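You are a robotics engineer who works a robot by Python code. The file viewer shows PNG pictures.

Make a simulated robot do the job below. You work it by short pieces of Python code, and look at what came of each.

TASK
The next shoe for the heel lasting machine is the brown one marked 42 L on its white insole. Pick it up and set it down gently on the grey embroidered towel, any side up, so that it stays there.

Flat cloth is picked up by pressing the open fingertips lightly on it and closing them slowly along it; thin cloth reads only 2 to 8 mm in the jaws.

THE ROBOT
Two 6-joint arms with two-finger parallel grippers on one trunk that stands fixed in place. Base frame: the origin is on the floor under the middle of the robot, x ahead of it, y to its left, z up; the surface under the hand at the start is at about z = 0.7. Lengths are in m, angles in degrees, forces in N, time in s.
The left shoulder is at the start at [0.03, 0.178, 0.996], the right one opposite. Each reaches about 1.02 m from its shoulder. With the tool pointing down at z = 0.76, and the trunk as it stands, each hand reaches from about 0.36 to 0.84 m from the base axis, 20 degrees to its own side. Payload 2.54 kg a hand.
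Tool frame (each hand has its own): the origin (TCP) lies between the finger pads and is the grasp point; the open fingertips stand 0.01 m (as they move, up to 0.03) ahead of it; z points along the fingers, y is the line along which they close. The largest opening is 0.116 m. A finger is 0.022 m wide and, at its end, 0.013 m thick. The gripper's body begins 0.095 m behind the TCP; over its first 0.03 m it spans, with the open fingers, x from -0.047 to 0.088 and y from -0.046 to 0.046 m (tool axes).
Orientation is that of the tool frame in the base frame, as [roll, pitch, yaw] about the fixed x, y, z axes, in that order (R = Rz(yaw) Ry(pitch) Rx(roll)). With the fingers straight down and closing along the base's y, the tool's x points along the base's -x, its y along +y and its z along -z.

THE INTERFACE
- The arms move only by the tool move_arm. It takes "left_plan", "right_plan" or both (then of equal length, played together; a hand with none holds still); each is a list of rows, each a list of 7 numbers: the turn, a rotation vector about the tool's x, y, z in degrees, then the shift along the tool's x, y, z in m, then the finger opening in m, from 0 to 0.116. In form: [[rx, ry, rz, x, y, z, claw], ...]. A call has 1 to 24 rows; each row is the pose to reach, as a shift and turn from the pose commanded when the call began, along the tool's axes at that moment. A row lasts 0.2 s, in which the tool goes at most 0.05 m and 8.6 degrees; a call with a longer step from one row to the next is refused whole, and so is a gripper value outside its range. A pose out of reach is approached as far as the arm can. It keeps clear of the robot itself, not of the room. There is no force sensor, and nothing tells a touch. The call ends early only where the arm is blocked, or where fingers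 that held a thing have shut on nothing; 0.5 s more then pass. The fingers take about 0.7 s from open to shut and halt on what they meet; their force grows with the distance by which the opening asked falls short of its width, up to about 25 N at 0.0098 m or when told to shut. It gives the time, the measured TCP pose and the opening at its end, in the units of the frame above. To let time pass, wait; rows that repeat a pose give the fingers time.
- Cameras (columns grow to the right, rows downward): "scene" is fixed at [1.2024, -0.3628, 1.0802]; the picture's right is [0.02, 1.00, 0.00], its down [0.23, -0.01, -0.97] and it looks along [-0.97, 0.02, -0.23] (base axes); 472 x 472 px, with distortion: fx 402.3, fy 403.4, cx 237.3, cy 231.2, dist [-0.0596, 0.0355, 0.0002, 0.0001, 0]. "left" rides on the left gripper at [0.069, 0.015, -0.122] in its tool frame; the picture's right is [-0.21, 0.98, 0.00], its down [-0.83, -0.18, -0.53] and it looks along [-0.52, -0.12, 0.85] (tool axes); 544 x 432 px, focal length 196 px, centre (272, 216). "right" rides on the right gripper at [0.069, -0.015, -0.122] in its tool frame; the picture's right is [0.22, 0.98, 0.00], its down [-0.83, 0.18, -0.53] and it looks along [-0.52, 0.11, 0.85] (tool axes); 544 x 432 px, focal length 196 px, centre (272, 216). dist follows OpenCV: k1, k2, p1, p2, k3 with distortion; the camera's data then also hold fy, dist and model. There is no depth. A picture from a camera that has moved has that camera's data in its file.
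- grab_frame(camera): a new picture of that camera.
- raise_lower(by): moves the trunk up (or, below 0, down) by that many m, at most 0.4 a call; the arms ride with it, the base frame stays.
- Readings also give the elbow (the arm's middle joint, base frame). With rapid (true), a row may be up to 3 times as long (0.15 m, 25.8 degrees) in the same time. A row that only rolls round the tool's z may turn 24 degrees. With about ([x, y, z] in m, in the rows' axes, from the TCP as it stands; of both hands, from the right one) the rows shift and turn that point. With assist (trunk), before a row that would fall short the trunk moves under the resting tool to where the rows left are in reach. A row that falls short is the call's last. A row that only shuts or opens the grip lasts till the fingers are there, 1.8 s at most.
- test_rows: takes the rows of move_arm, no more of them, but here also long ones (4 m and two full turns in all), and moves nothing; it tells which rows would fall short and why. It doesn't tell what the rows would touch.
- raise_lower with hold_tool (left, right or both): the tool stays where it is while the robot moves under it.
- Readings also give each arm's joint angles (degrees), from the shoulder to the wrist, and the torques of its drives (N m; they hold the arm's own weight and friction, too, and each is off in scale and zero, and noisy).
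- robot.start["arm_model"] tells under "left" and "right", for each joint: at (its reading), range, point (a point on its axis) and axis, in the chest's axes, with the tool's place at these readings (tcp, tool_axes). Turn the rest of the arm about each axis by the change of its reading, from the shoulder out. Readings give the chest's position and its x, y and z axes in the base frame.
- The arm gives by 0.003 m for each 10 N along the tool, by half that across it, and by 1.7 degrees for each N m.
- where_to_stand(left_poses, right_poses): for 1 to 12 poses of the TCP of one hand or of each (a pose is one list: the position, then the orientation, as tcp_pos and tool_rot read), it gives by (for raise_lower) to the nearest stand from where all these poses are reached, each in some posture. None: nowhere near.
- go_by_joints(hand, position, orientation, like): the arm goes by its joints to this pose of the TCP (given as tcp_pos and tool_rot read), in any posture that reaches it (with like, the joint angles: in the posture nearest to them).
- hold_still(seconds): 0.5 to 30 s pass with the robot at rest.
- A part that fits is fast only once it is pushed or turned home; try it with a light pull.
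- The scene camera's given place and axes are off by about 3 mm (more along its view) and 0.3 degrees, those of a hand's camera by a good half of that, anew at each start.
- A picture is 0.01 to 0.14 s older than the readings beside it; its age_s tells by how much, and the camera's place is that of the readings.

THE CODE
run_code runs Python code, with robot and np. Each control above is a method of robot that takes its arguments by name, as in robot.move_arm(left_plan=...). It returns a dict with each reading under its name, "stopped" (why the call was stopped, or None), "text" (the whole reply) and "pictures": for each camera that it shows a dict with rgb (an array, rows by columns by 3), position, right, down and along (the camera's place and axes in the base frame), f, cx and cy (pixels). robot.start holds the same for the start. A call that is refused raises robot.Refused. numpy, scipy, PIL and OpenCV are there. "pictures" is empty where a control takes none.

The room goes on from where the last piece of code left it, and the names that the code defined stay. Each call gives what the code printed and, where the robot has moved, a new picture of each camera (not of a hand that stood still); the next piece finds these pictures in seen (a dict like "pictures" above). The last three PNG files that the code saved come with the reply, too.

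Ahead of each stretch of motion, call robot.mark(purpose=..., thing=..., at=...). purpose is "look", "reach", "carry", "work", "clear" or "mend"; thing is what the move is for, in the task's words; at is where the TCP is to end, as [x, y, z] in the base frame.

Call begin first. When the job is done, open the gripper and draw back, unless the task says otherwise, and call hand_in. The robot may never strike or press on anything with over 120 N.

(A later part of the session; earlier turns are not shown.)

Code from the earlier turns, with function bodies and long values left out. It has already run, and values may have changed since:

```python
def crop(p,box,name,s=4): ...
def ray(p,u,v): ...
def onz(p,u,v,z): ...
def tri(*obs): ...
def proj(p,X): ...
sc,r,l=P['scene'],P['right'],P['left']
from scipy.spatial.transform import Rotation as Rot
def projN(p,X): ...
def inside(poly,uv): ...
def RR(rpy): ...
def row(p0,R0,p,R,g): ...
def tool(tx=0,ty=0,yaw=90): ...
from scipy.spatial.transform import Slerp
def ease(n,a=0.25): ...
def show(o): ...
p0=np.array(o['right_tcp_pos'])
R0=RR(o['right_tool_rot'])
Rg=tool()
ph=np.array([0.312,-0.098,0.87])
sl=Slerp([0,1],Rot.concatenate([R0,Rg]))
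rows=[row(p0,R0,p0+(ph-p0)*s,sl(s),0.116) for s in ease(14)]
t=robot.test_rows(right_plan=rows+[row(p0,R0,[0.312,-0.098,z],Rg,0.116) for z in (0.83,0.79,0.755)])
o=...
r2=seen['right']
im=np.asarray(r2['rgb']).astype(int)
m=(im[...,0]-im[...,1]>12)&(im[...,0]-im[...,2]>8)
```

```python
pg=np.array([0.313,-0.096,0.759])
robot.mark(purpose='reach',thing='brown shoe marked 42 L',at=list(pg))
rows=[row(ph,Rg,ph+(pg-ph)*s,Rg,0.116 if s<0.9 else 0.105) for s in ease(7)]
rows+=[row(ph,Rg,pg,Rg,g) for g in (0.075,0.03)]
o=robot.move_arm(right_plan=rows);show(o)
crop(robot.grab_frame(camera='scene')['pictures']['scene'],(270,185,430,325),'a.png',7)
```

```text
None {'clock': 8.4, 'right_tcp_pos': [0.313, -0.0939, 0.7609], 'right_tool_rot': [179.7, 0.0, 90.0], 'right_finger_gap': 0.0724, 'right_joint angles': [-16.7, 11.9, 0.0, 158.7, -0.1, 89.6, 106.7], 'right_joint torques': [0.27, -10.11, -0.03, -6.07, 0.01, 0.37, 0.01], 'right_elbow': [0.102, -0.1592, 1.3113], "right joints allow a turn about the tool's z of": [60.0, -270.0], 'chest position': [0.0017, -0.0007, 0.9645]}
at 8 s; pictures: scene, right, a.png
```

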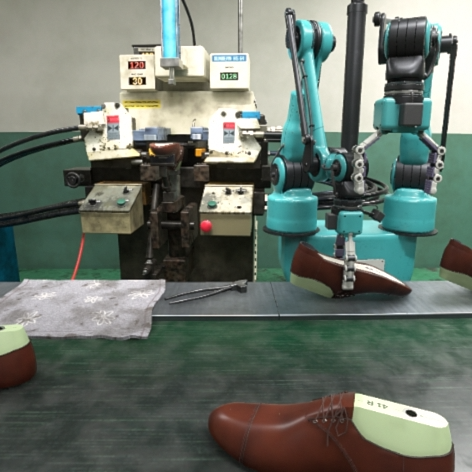

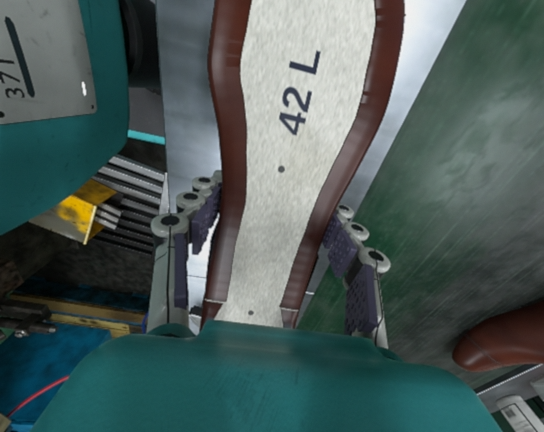

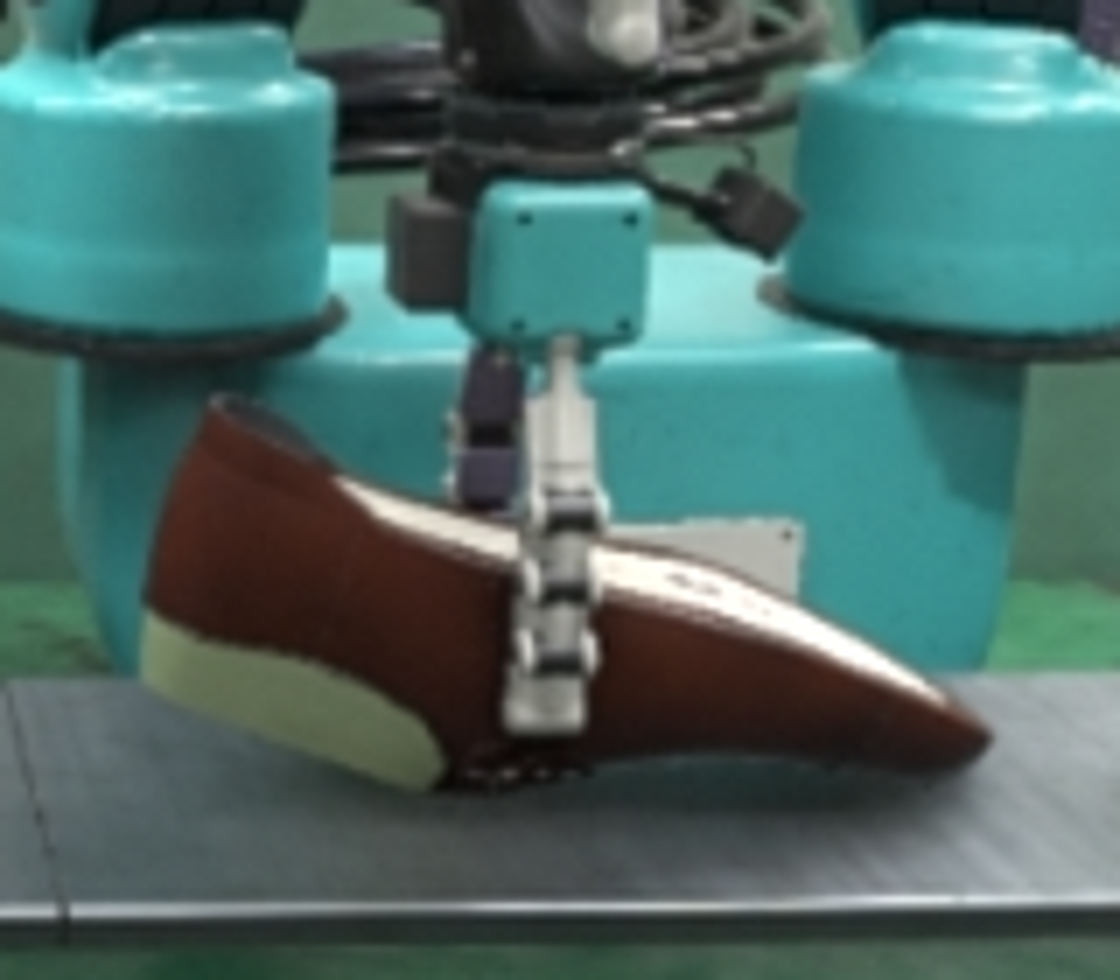

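```python
r3=seen['right']
robot.mark(purpose='carry',thing='brown shoe marked 42 L',at=[0.32,-0.73,0.767])
pts=[pg+np.array(d) for d in [(0,0,0.004),(0,0,0.014),(0,-0.001,0.03),(0.001,-0.005,0.048),(0.002,-0.012,0.064),(0.003,-0.02,0.075),(0.003,-0.024,0.08)]]
rows=[row(pg,Rg,p,Rg,0.03) for p in pts]
o=robot.move_arm(right_plan=rows);show(o);pc=pts[-1]
crop(robot.grab_frame(camera='scene')['pictures']['scene'],(260,175,430,325),'a.png',7)
```

```text
None {'clock': 10.3, 'right_tcp_pos': [0.3145, -0.119, 0.8409], 'right_tool_rot': [179.8, 0.0, 90.0], 'right_finger_gap': 0.0724, 'right_joint angles': [-12.0, -7.5, 0.0, 134.4, -0.1, 89.7, 102.0], 'right_joint torques': [0.25, -6.49, -0.39, -11.28, 0.13, 0.03, -0.03], 'right_elbow': [-0.014, -0.1905, 1.3163], "right joints allow a turn about the tool's z of": [70.0, -270.0], 'chest position': [0.0017, -0.001, 0.9644]}
at 10 s; pictures: scene, right, a.png
```

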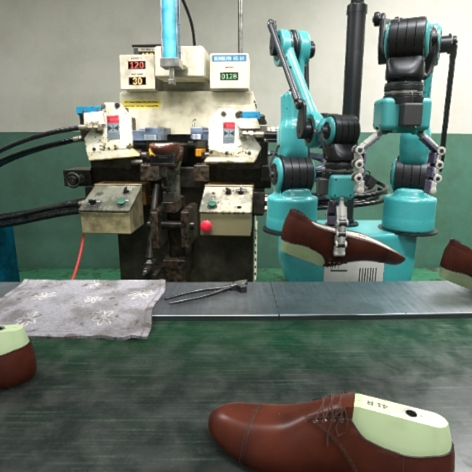

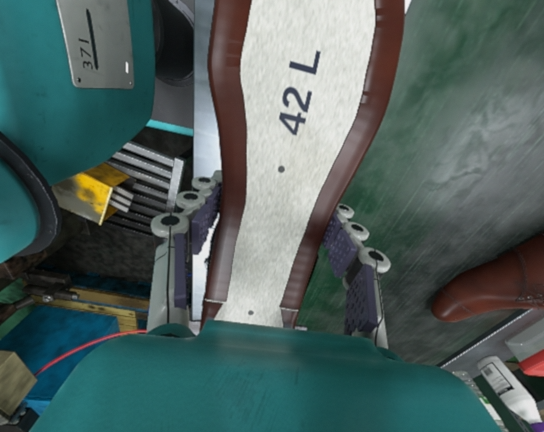

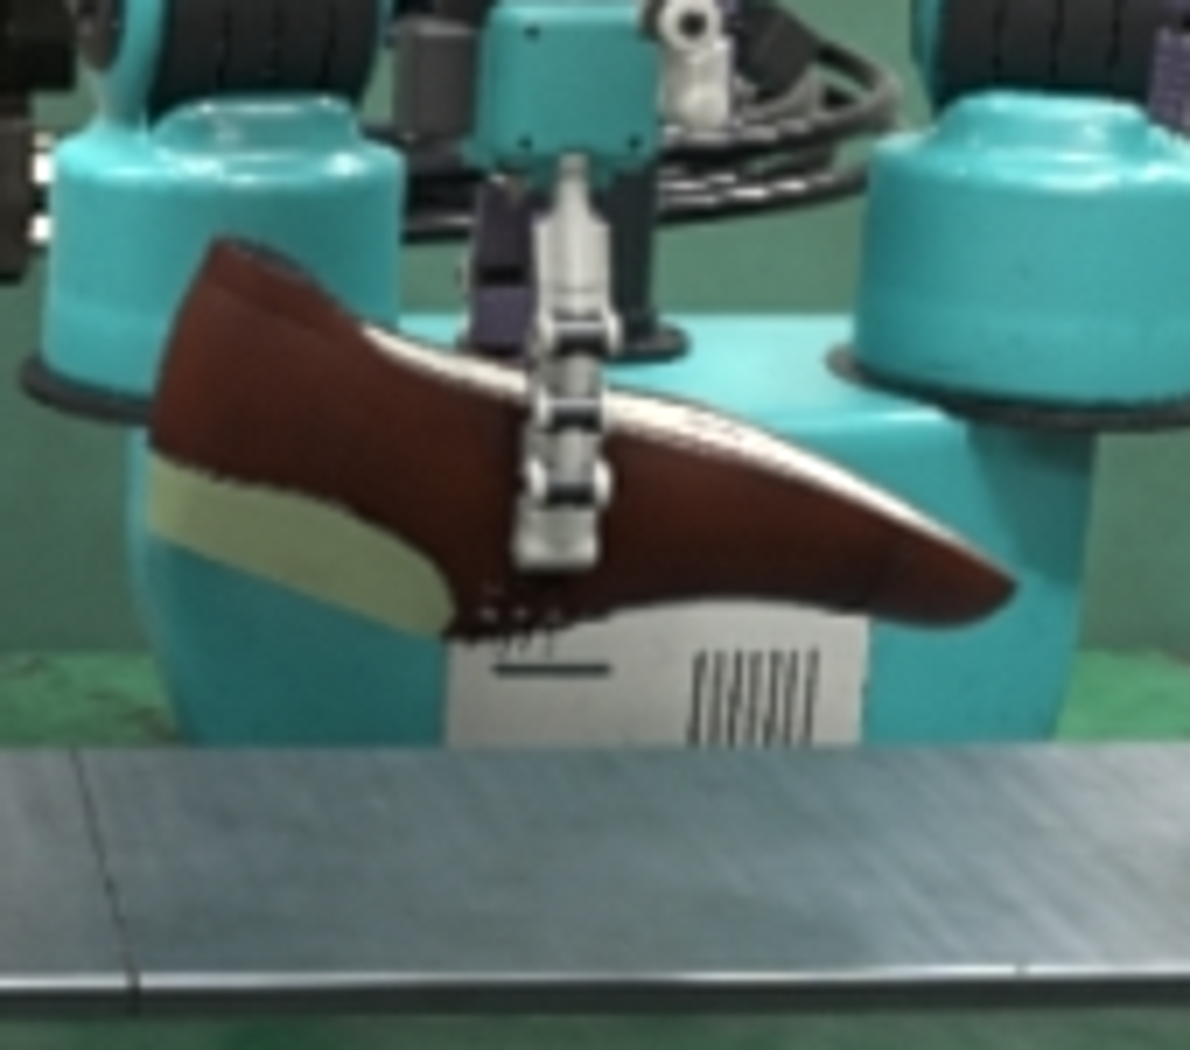

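```python
from scipy.interpolate import PchipInterpolator
def path(W,n,a=0.3):
    W=np.array(W);d=np.r_[0,np.cumsum(np.linalg.norm(np.diff(W,axis=0),axis=1))]
    return PchipInterpolator(d/d[-1],W)(ease(n,a))
pp=np.array([0.318,-0.728,0.787])
pts=path([pc,[0.325,-0.30,0.845],[0.322,-0.55,0.84],[0.319,-0.69,0.815],pp],20)
rows=[row(pc,Rg,p,Rg,0.03) for p in pts]
print(np.linalg.norm(np.diff(pts,axis=0),axis=1).max())
t=robot.test_rows(right_plan=rows);print(t['text'])
if t['text'].startswith('every row'):
    o=robot.move_arm(right_plan=rows);show(o);pc=pp
crop(robot.grab_frame(camera='scene')['pictures']['scene'],(0,190,190,350),'a.png',7)
```

```text
0.040315954261509704
every row is in reach
None {'clock': 15.5, 'right_tcp_pos': [0.3159, -0.7267, 0.7904], 'right_tool_rot': [179.8, 0.0, 90.0], 'right_finger_gap': 0.0724, 'right_joint angles': [62.6, 43.7, 0.0, 123.9, 0.3, 89.7, 27.5], 'right_joint torques': [-0.54, -23.61, -0.44, -13.42, 0.09, 0.0, -0.05], 'right_elbow': [0.1444, -0.3949, 1.2207], "right joints allow a turn about the tool's z of": [140.0, -200.0], 'chest position': [0.0023, -0.003, 0.9649]}
at 16 s; pictures: scene, right, a.png
```

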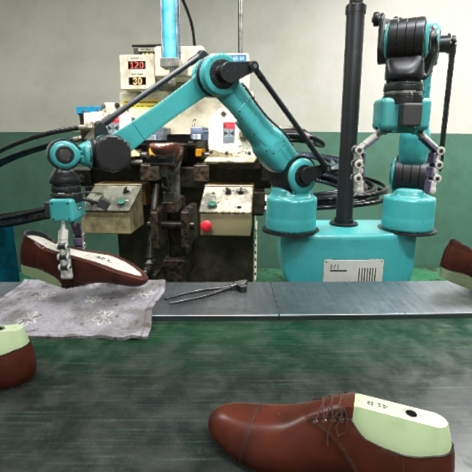

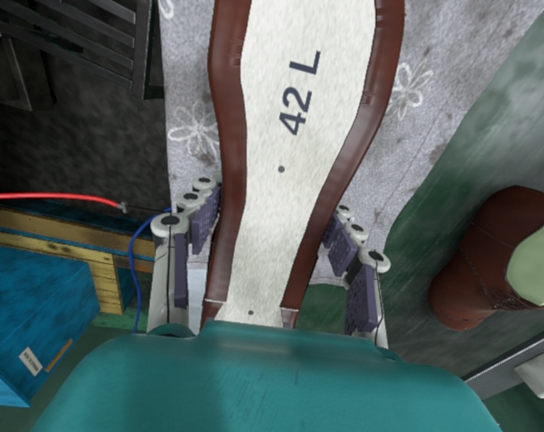

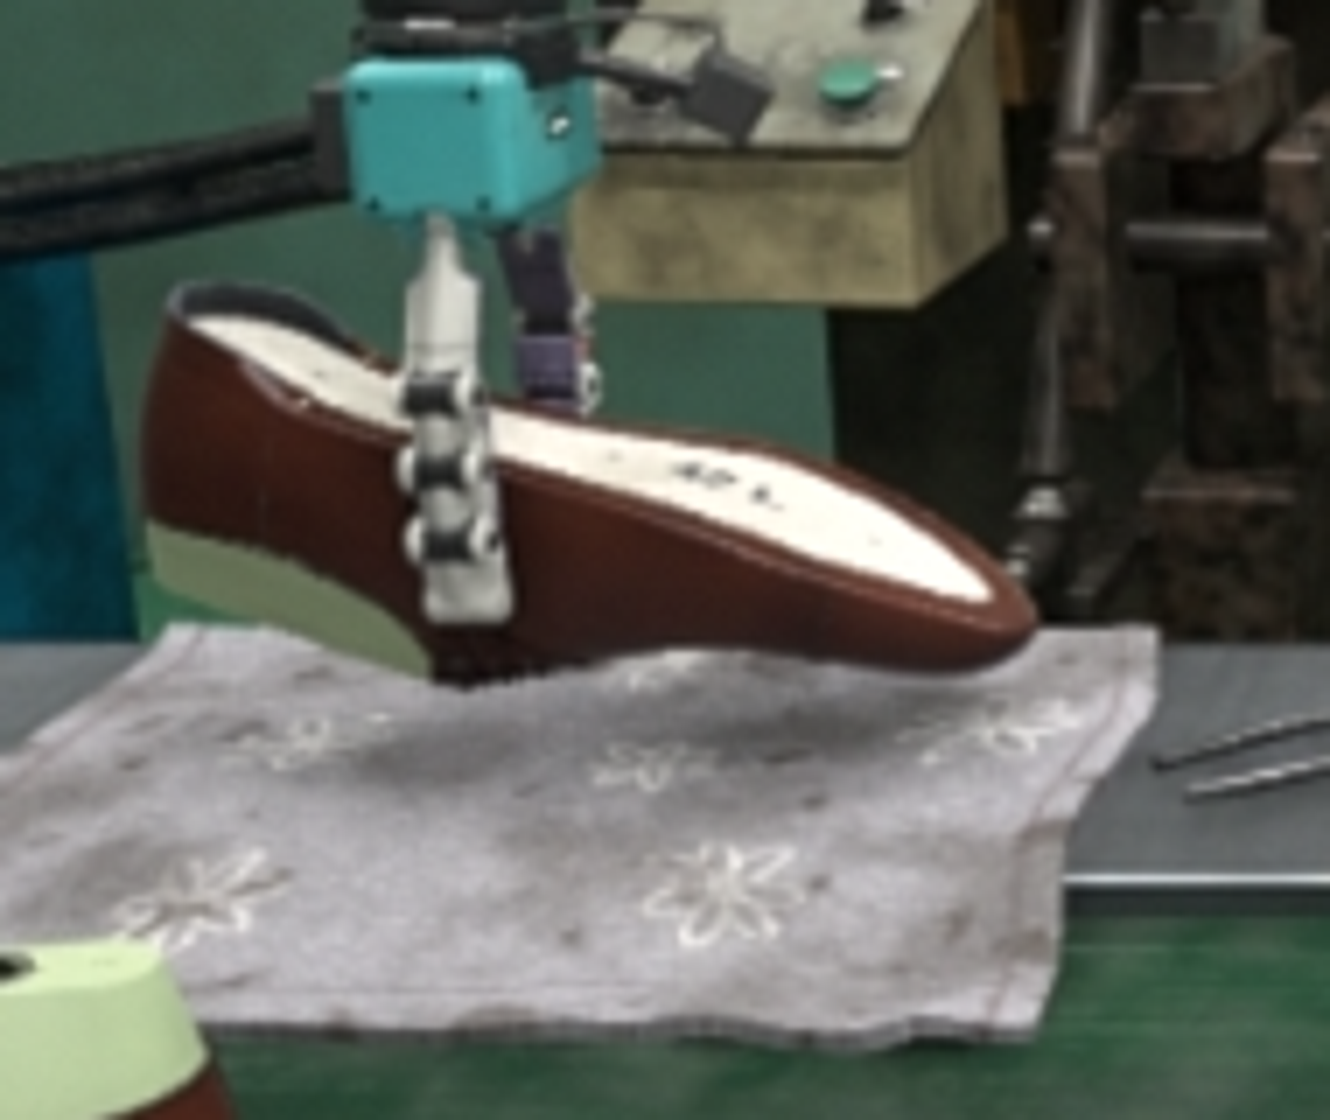

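```python
pd=pc+[0,0,-0.026]
robot.mark(purpose='carry',thing='brown shoe marked 42 L',at=[0.316,-0.727,0.765])
rows=[row(pc,Rg,pc+[0,0,-d],Rg,0.03) for d in (0.004,0.010,0.015,0.019,0.0215,0.0235,0.025,0.026)]
o=robot.move_arm(right_plan=rows);show(o);pc=pd
crop(robot.grab_frame(camera='scene')['pictures']['scene'],(0,190,190,350),'a.png',7)
```

```text
None {'clock': 17.4, 'right_tcp_pos': [0.3171, -0.7278, 0.7644], 'right_tool_rot': [179.8, 0.0, 90.0], 'right_finger_gap': 0.0724, 'right_joint angles': [62.5, 46.2, 0.0, 127.0, 0.3, 89.7, 27.5], 'right_joint torques': [0.13, -23.23, -0.7, -12.51, 0.17, 0.06, -0.01], 'right_elbow': [0.1482, -0.403, 1.2112], "right joints allow a turn about the tool's z of": [140.0, -200.0], 'chest position': [0.0024, -0.0031, 0.9649]}
at 17 s; pictures: scene, right, a.png
```

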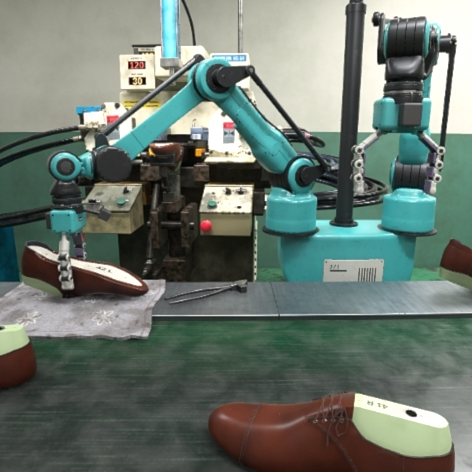

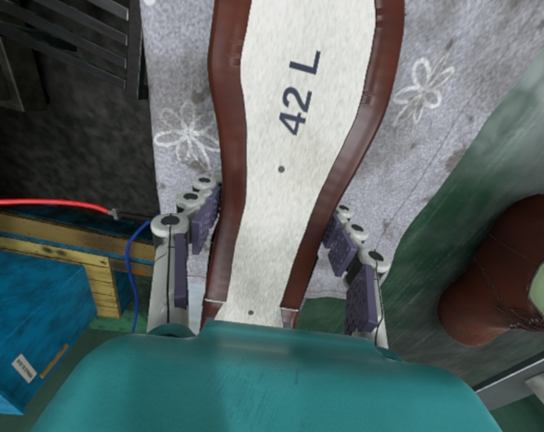

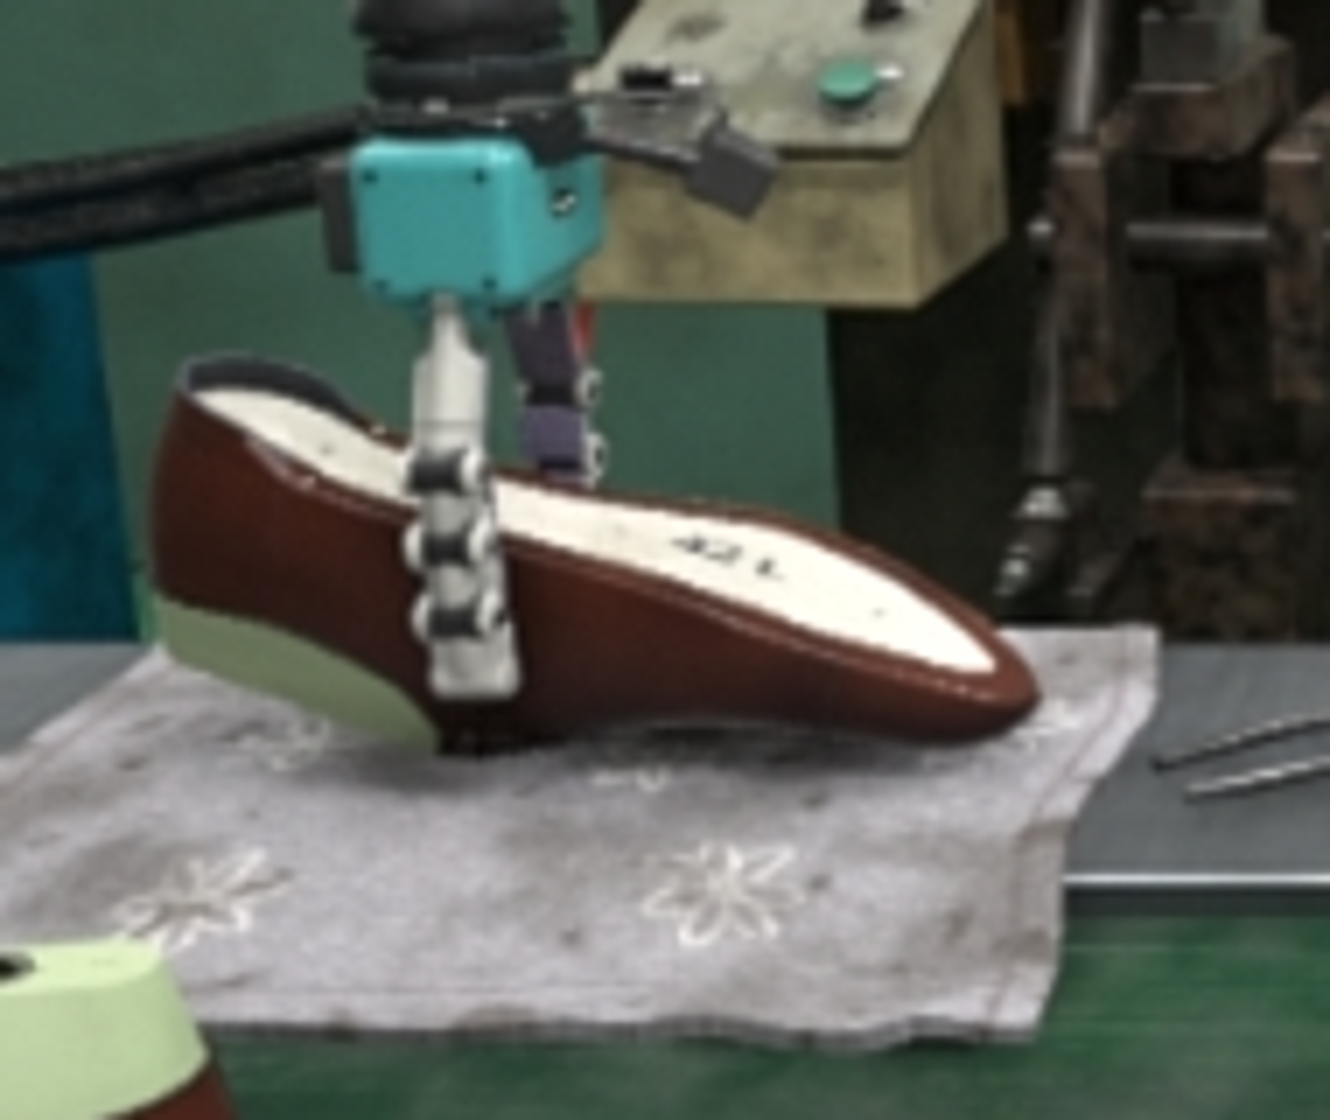

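```python
rows=[row(pc,Rg,pc+[0,0,-d],Rg,0.03) for d in (0.0012,0.0023)]
o=robot.move_arm(right_plan=rows);show(o);pc=pc+[0,0,-0.0023]
robot.mark(purpose='clear',thing='brown shoe marked 42 L',at=[0.317,-0.728,0.93])
rows=[row(pc,Rg,pc,Rg,g) for g in (0.066,0.072,0.078,0.086,0.098,0.116)]
o=robot.move_arm(right_plan=rows);show(o)
crop(robot.grab_frame(camera='scene')['pictures']['scene'],(0,190,190,350),'a.png',7)
```

```text
None {'clock': 18.0, 'right_tcp_pos': [0.3166, -0.7277, 0.7623], 'right_tool_rot': [179.7, 0.0, 90.0], 'right_finger_gap': 0.0724, 'right_joint angles': [62.5, 46.4, 0.0, 127.2, 0.3, 89.6, 27.5], 'right_joint torques': [0.12, -21.8, -0.24, -11.03, 0.05, 0.1, 0.08], 'right_elbow': [0.1481, -0.4021, 1.2111], "right joints allow a turn about the tool's z of": [140.0, -200.0], 'chest position': [0.0022, -0.0027, 0.965]}
None {'clock': 20.3, 'right_tcp_pos': [0.3177, -0.7263, 0.7622], 'right_tool_rot': [-180.0, -0.2, 90.1], 'right_finger_gap': 0.116, 'right_joint angles': [62.4, 46.8, 0.0, 127.3, 0.1, 90.0, 27.6], 'right_joint torques': [-0.1, -21.48, -0.48, -10.66, 0.11, 0.01, -0.06], 'right_elbow': [0.149, -0.408, 1.2049], "right joints allow a turn about the tool's z of": [140.0, -200.0], 'chest position': [0.0025, -0.0031, 0.965]}
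at 20 s; pictures: scene, right, a.png
```

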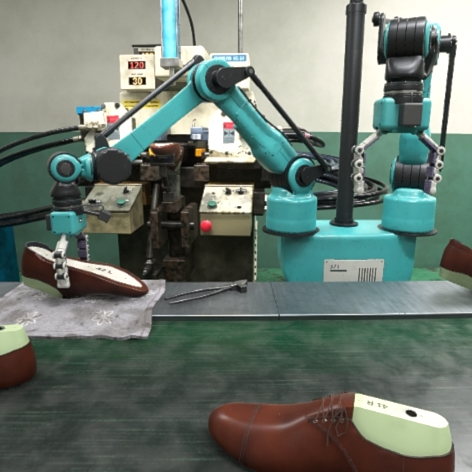

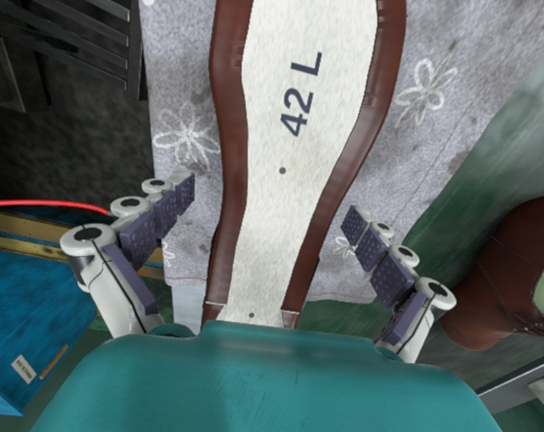

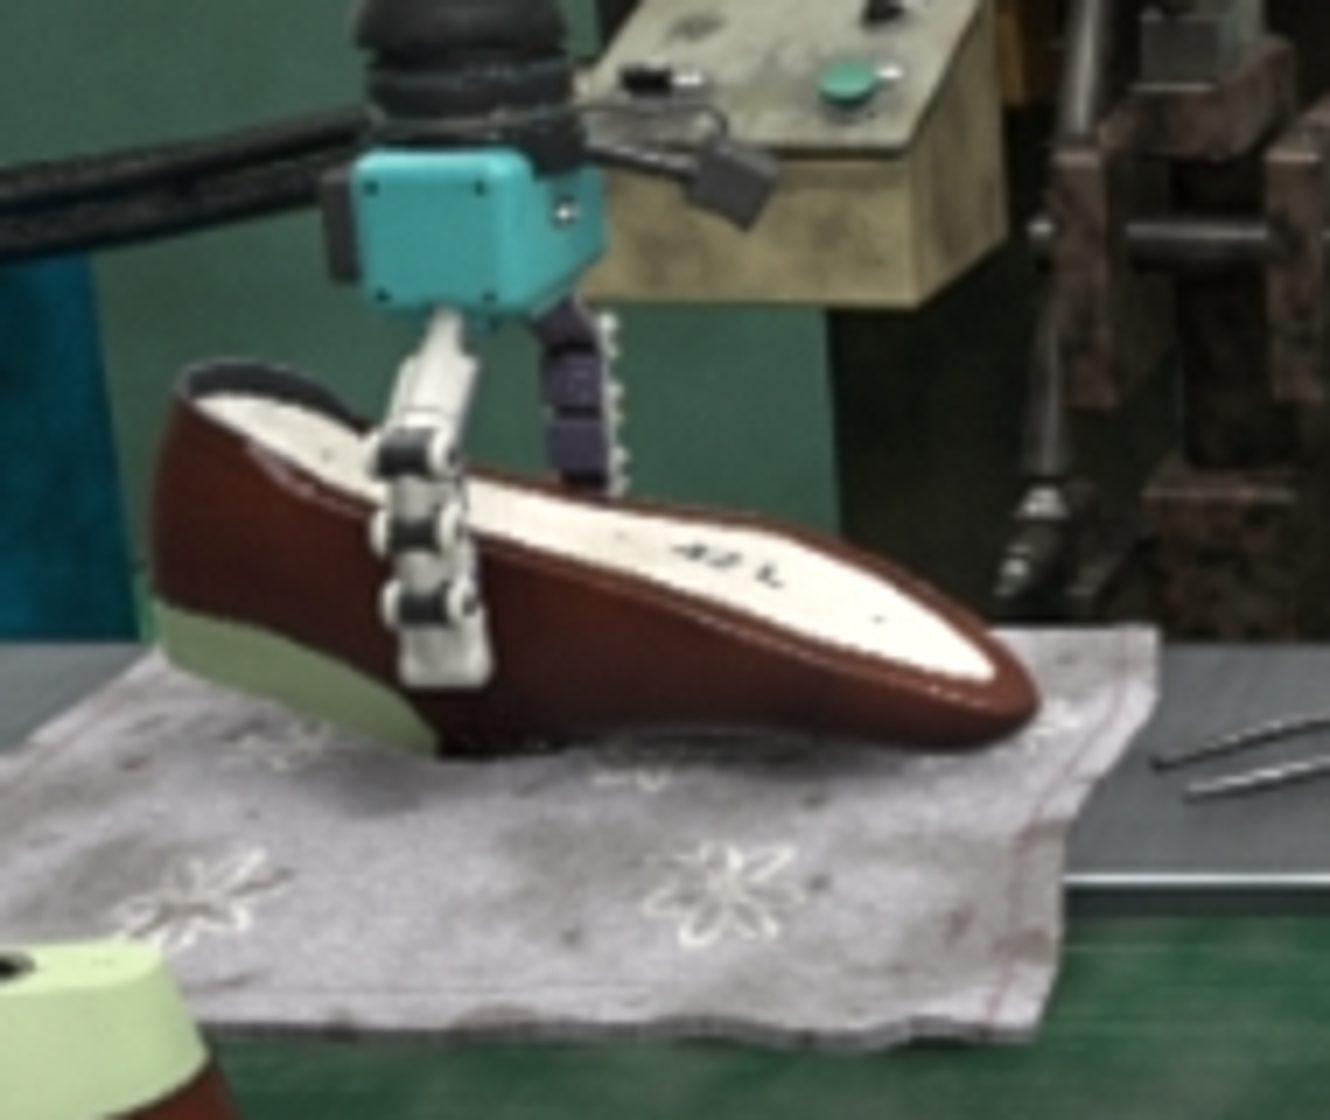

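```python
robot.mark(purpose='clear',thing='brown shoe marked 42 L',at=[0.317,-0.727,0.942])
rows=[row(pc,Rg,pc+[0,0,0.18*s],Rg,0.116) for s in ease(7)]
o=robot.move_arm(right_plan=rows);show(o)
import time
f1=robot.grab_frame(camera='scene')['pictures']['scene'];time.sleep(2)
f2=robot.grab_frame(camera='scene')['pictures']['scene']
crop(f1,(0,190,260,350),'a.png',5);crop(f2,(0,190,260,350),'b.png',5)
```

```text
None {'clock': 22.2, 'right_tcp_pos': [0.3173, -0.7277, 0.9436], 'right_tool_rot': [-180.0, -0.2, 90.1], 'right_finger_gap': 0.116, 'right_joint angles': [62.5, 34.1, 0.0, 102.0, 0.1, 90.0, 27.5], 'right_joint torques': [-0.65, -20.72, -0.13, -12.73, 0.11, -0.1, 0.0], 'right_elbow': [0.1203, -0.3529, 1.2583], "right joints allow a turn about the tool's z of": [140.0, -200.0], 'chest position': [0.0024, -0.0029, 0.965]}
at 22 s; pictures: scene, right, a.png, b.png
```

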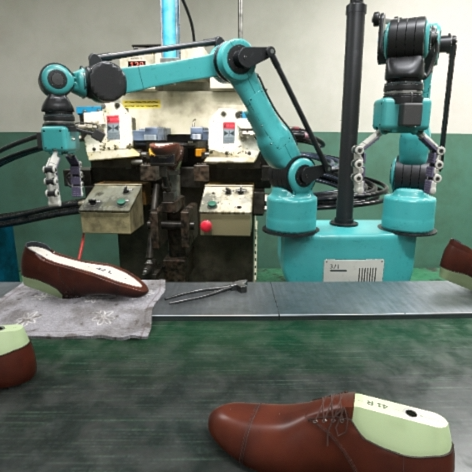

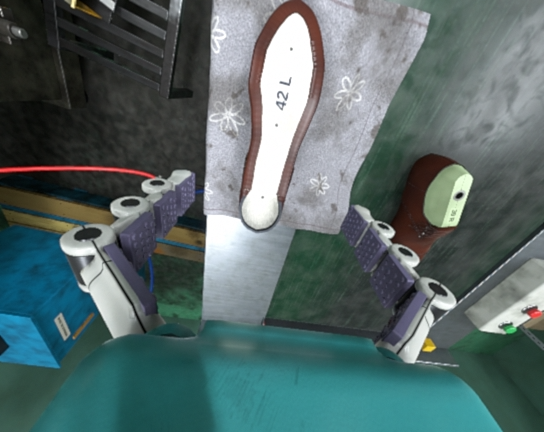

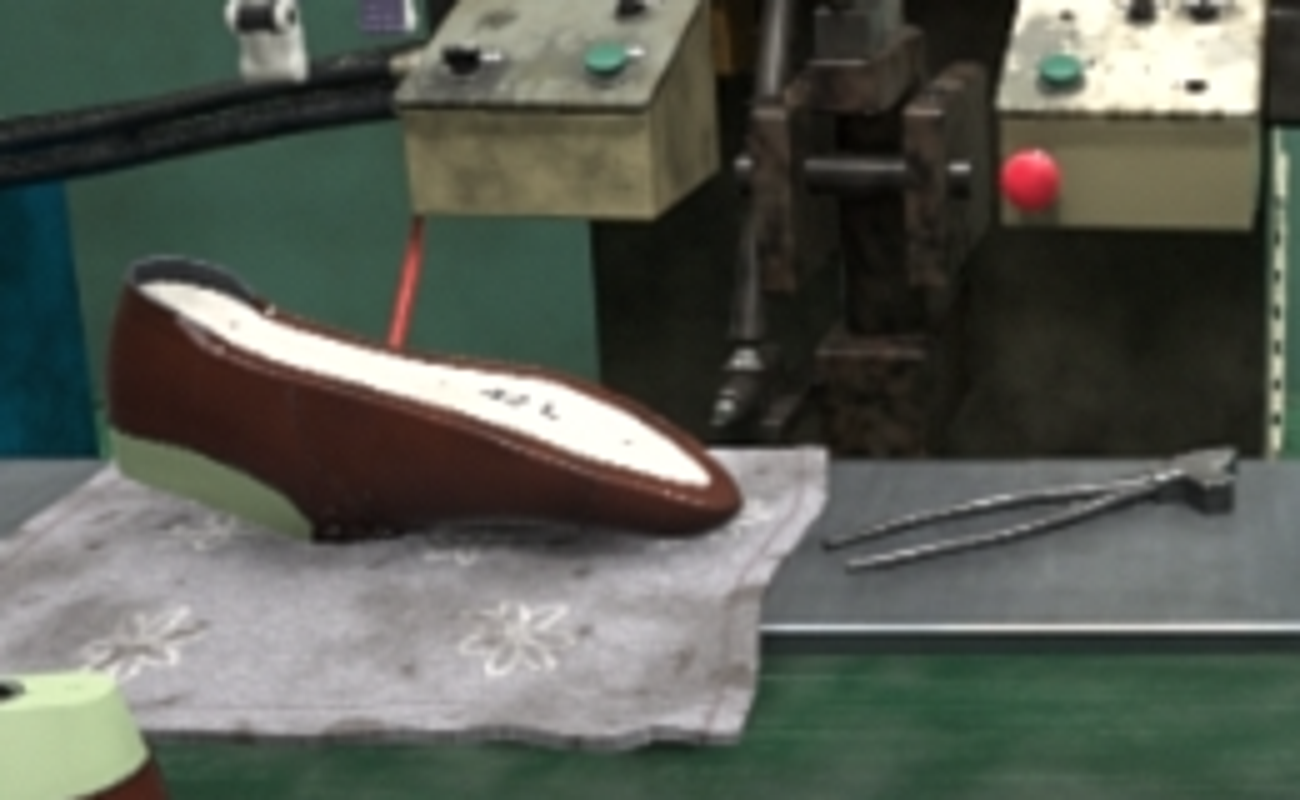

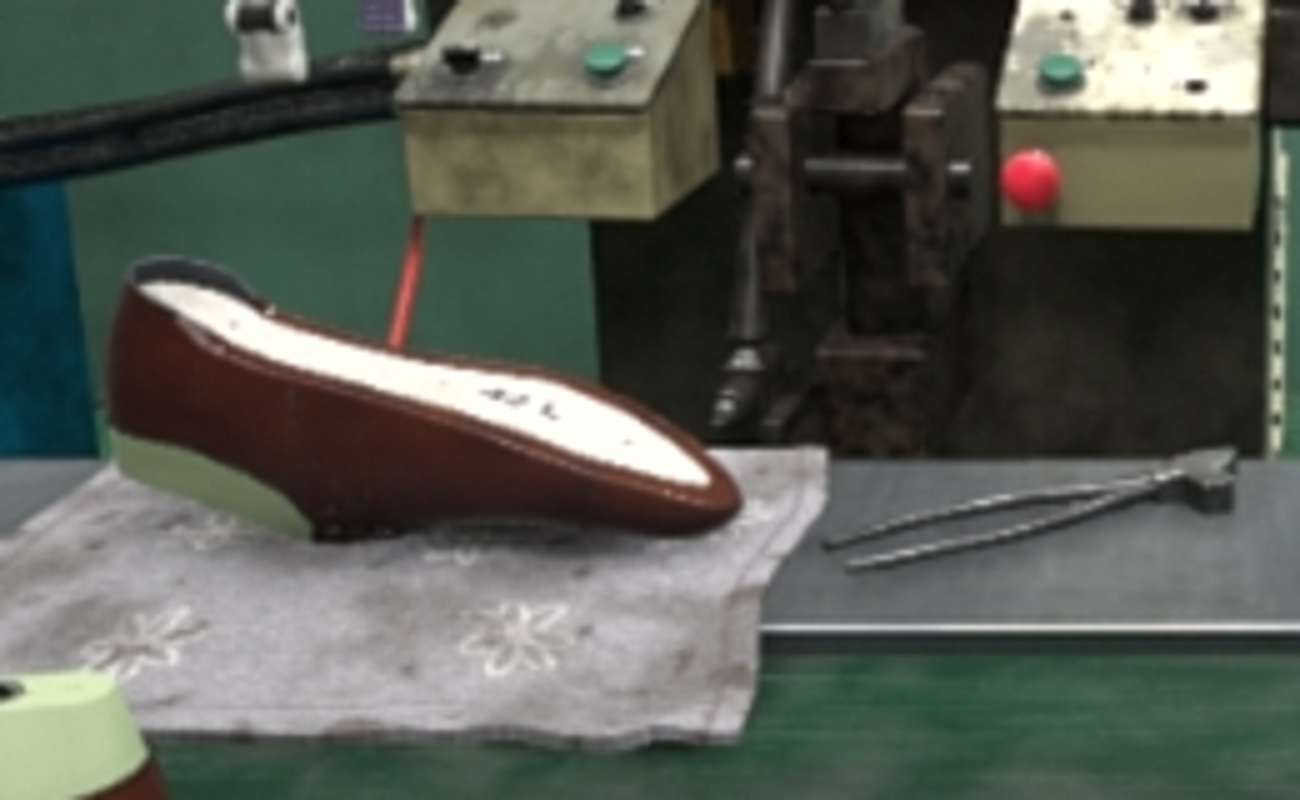

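Request:
hand_in()

```text
Handed in.
```

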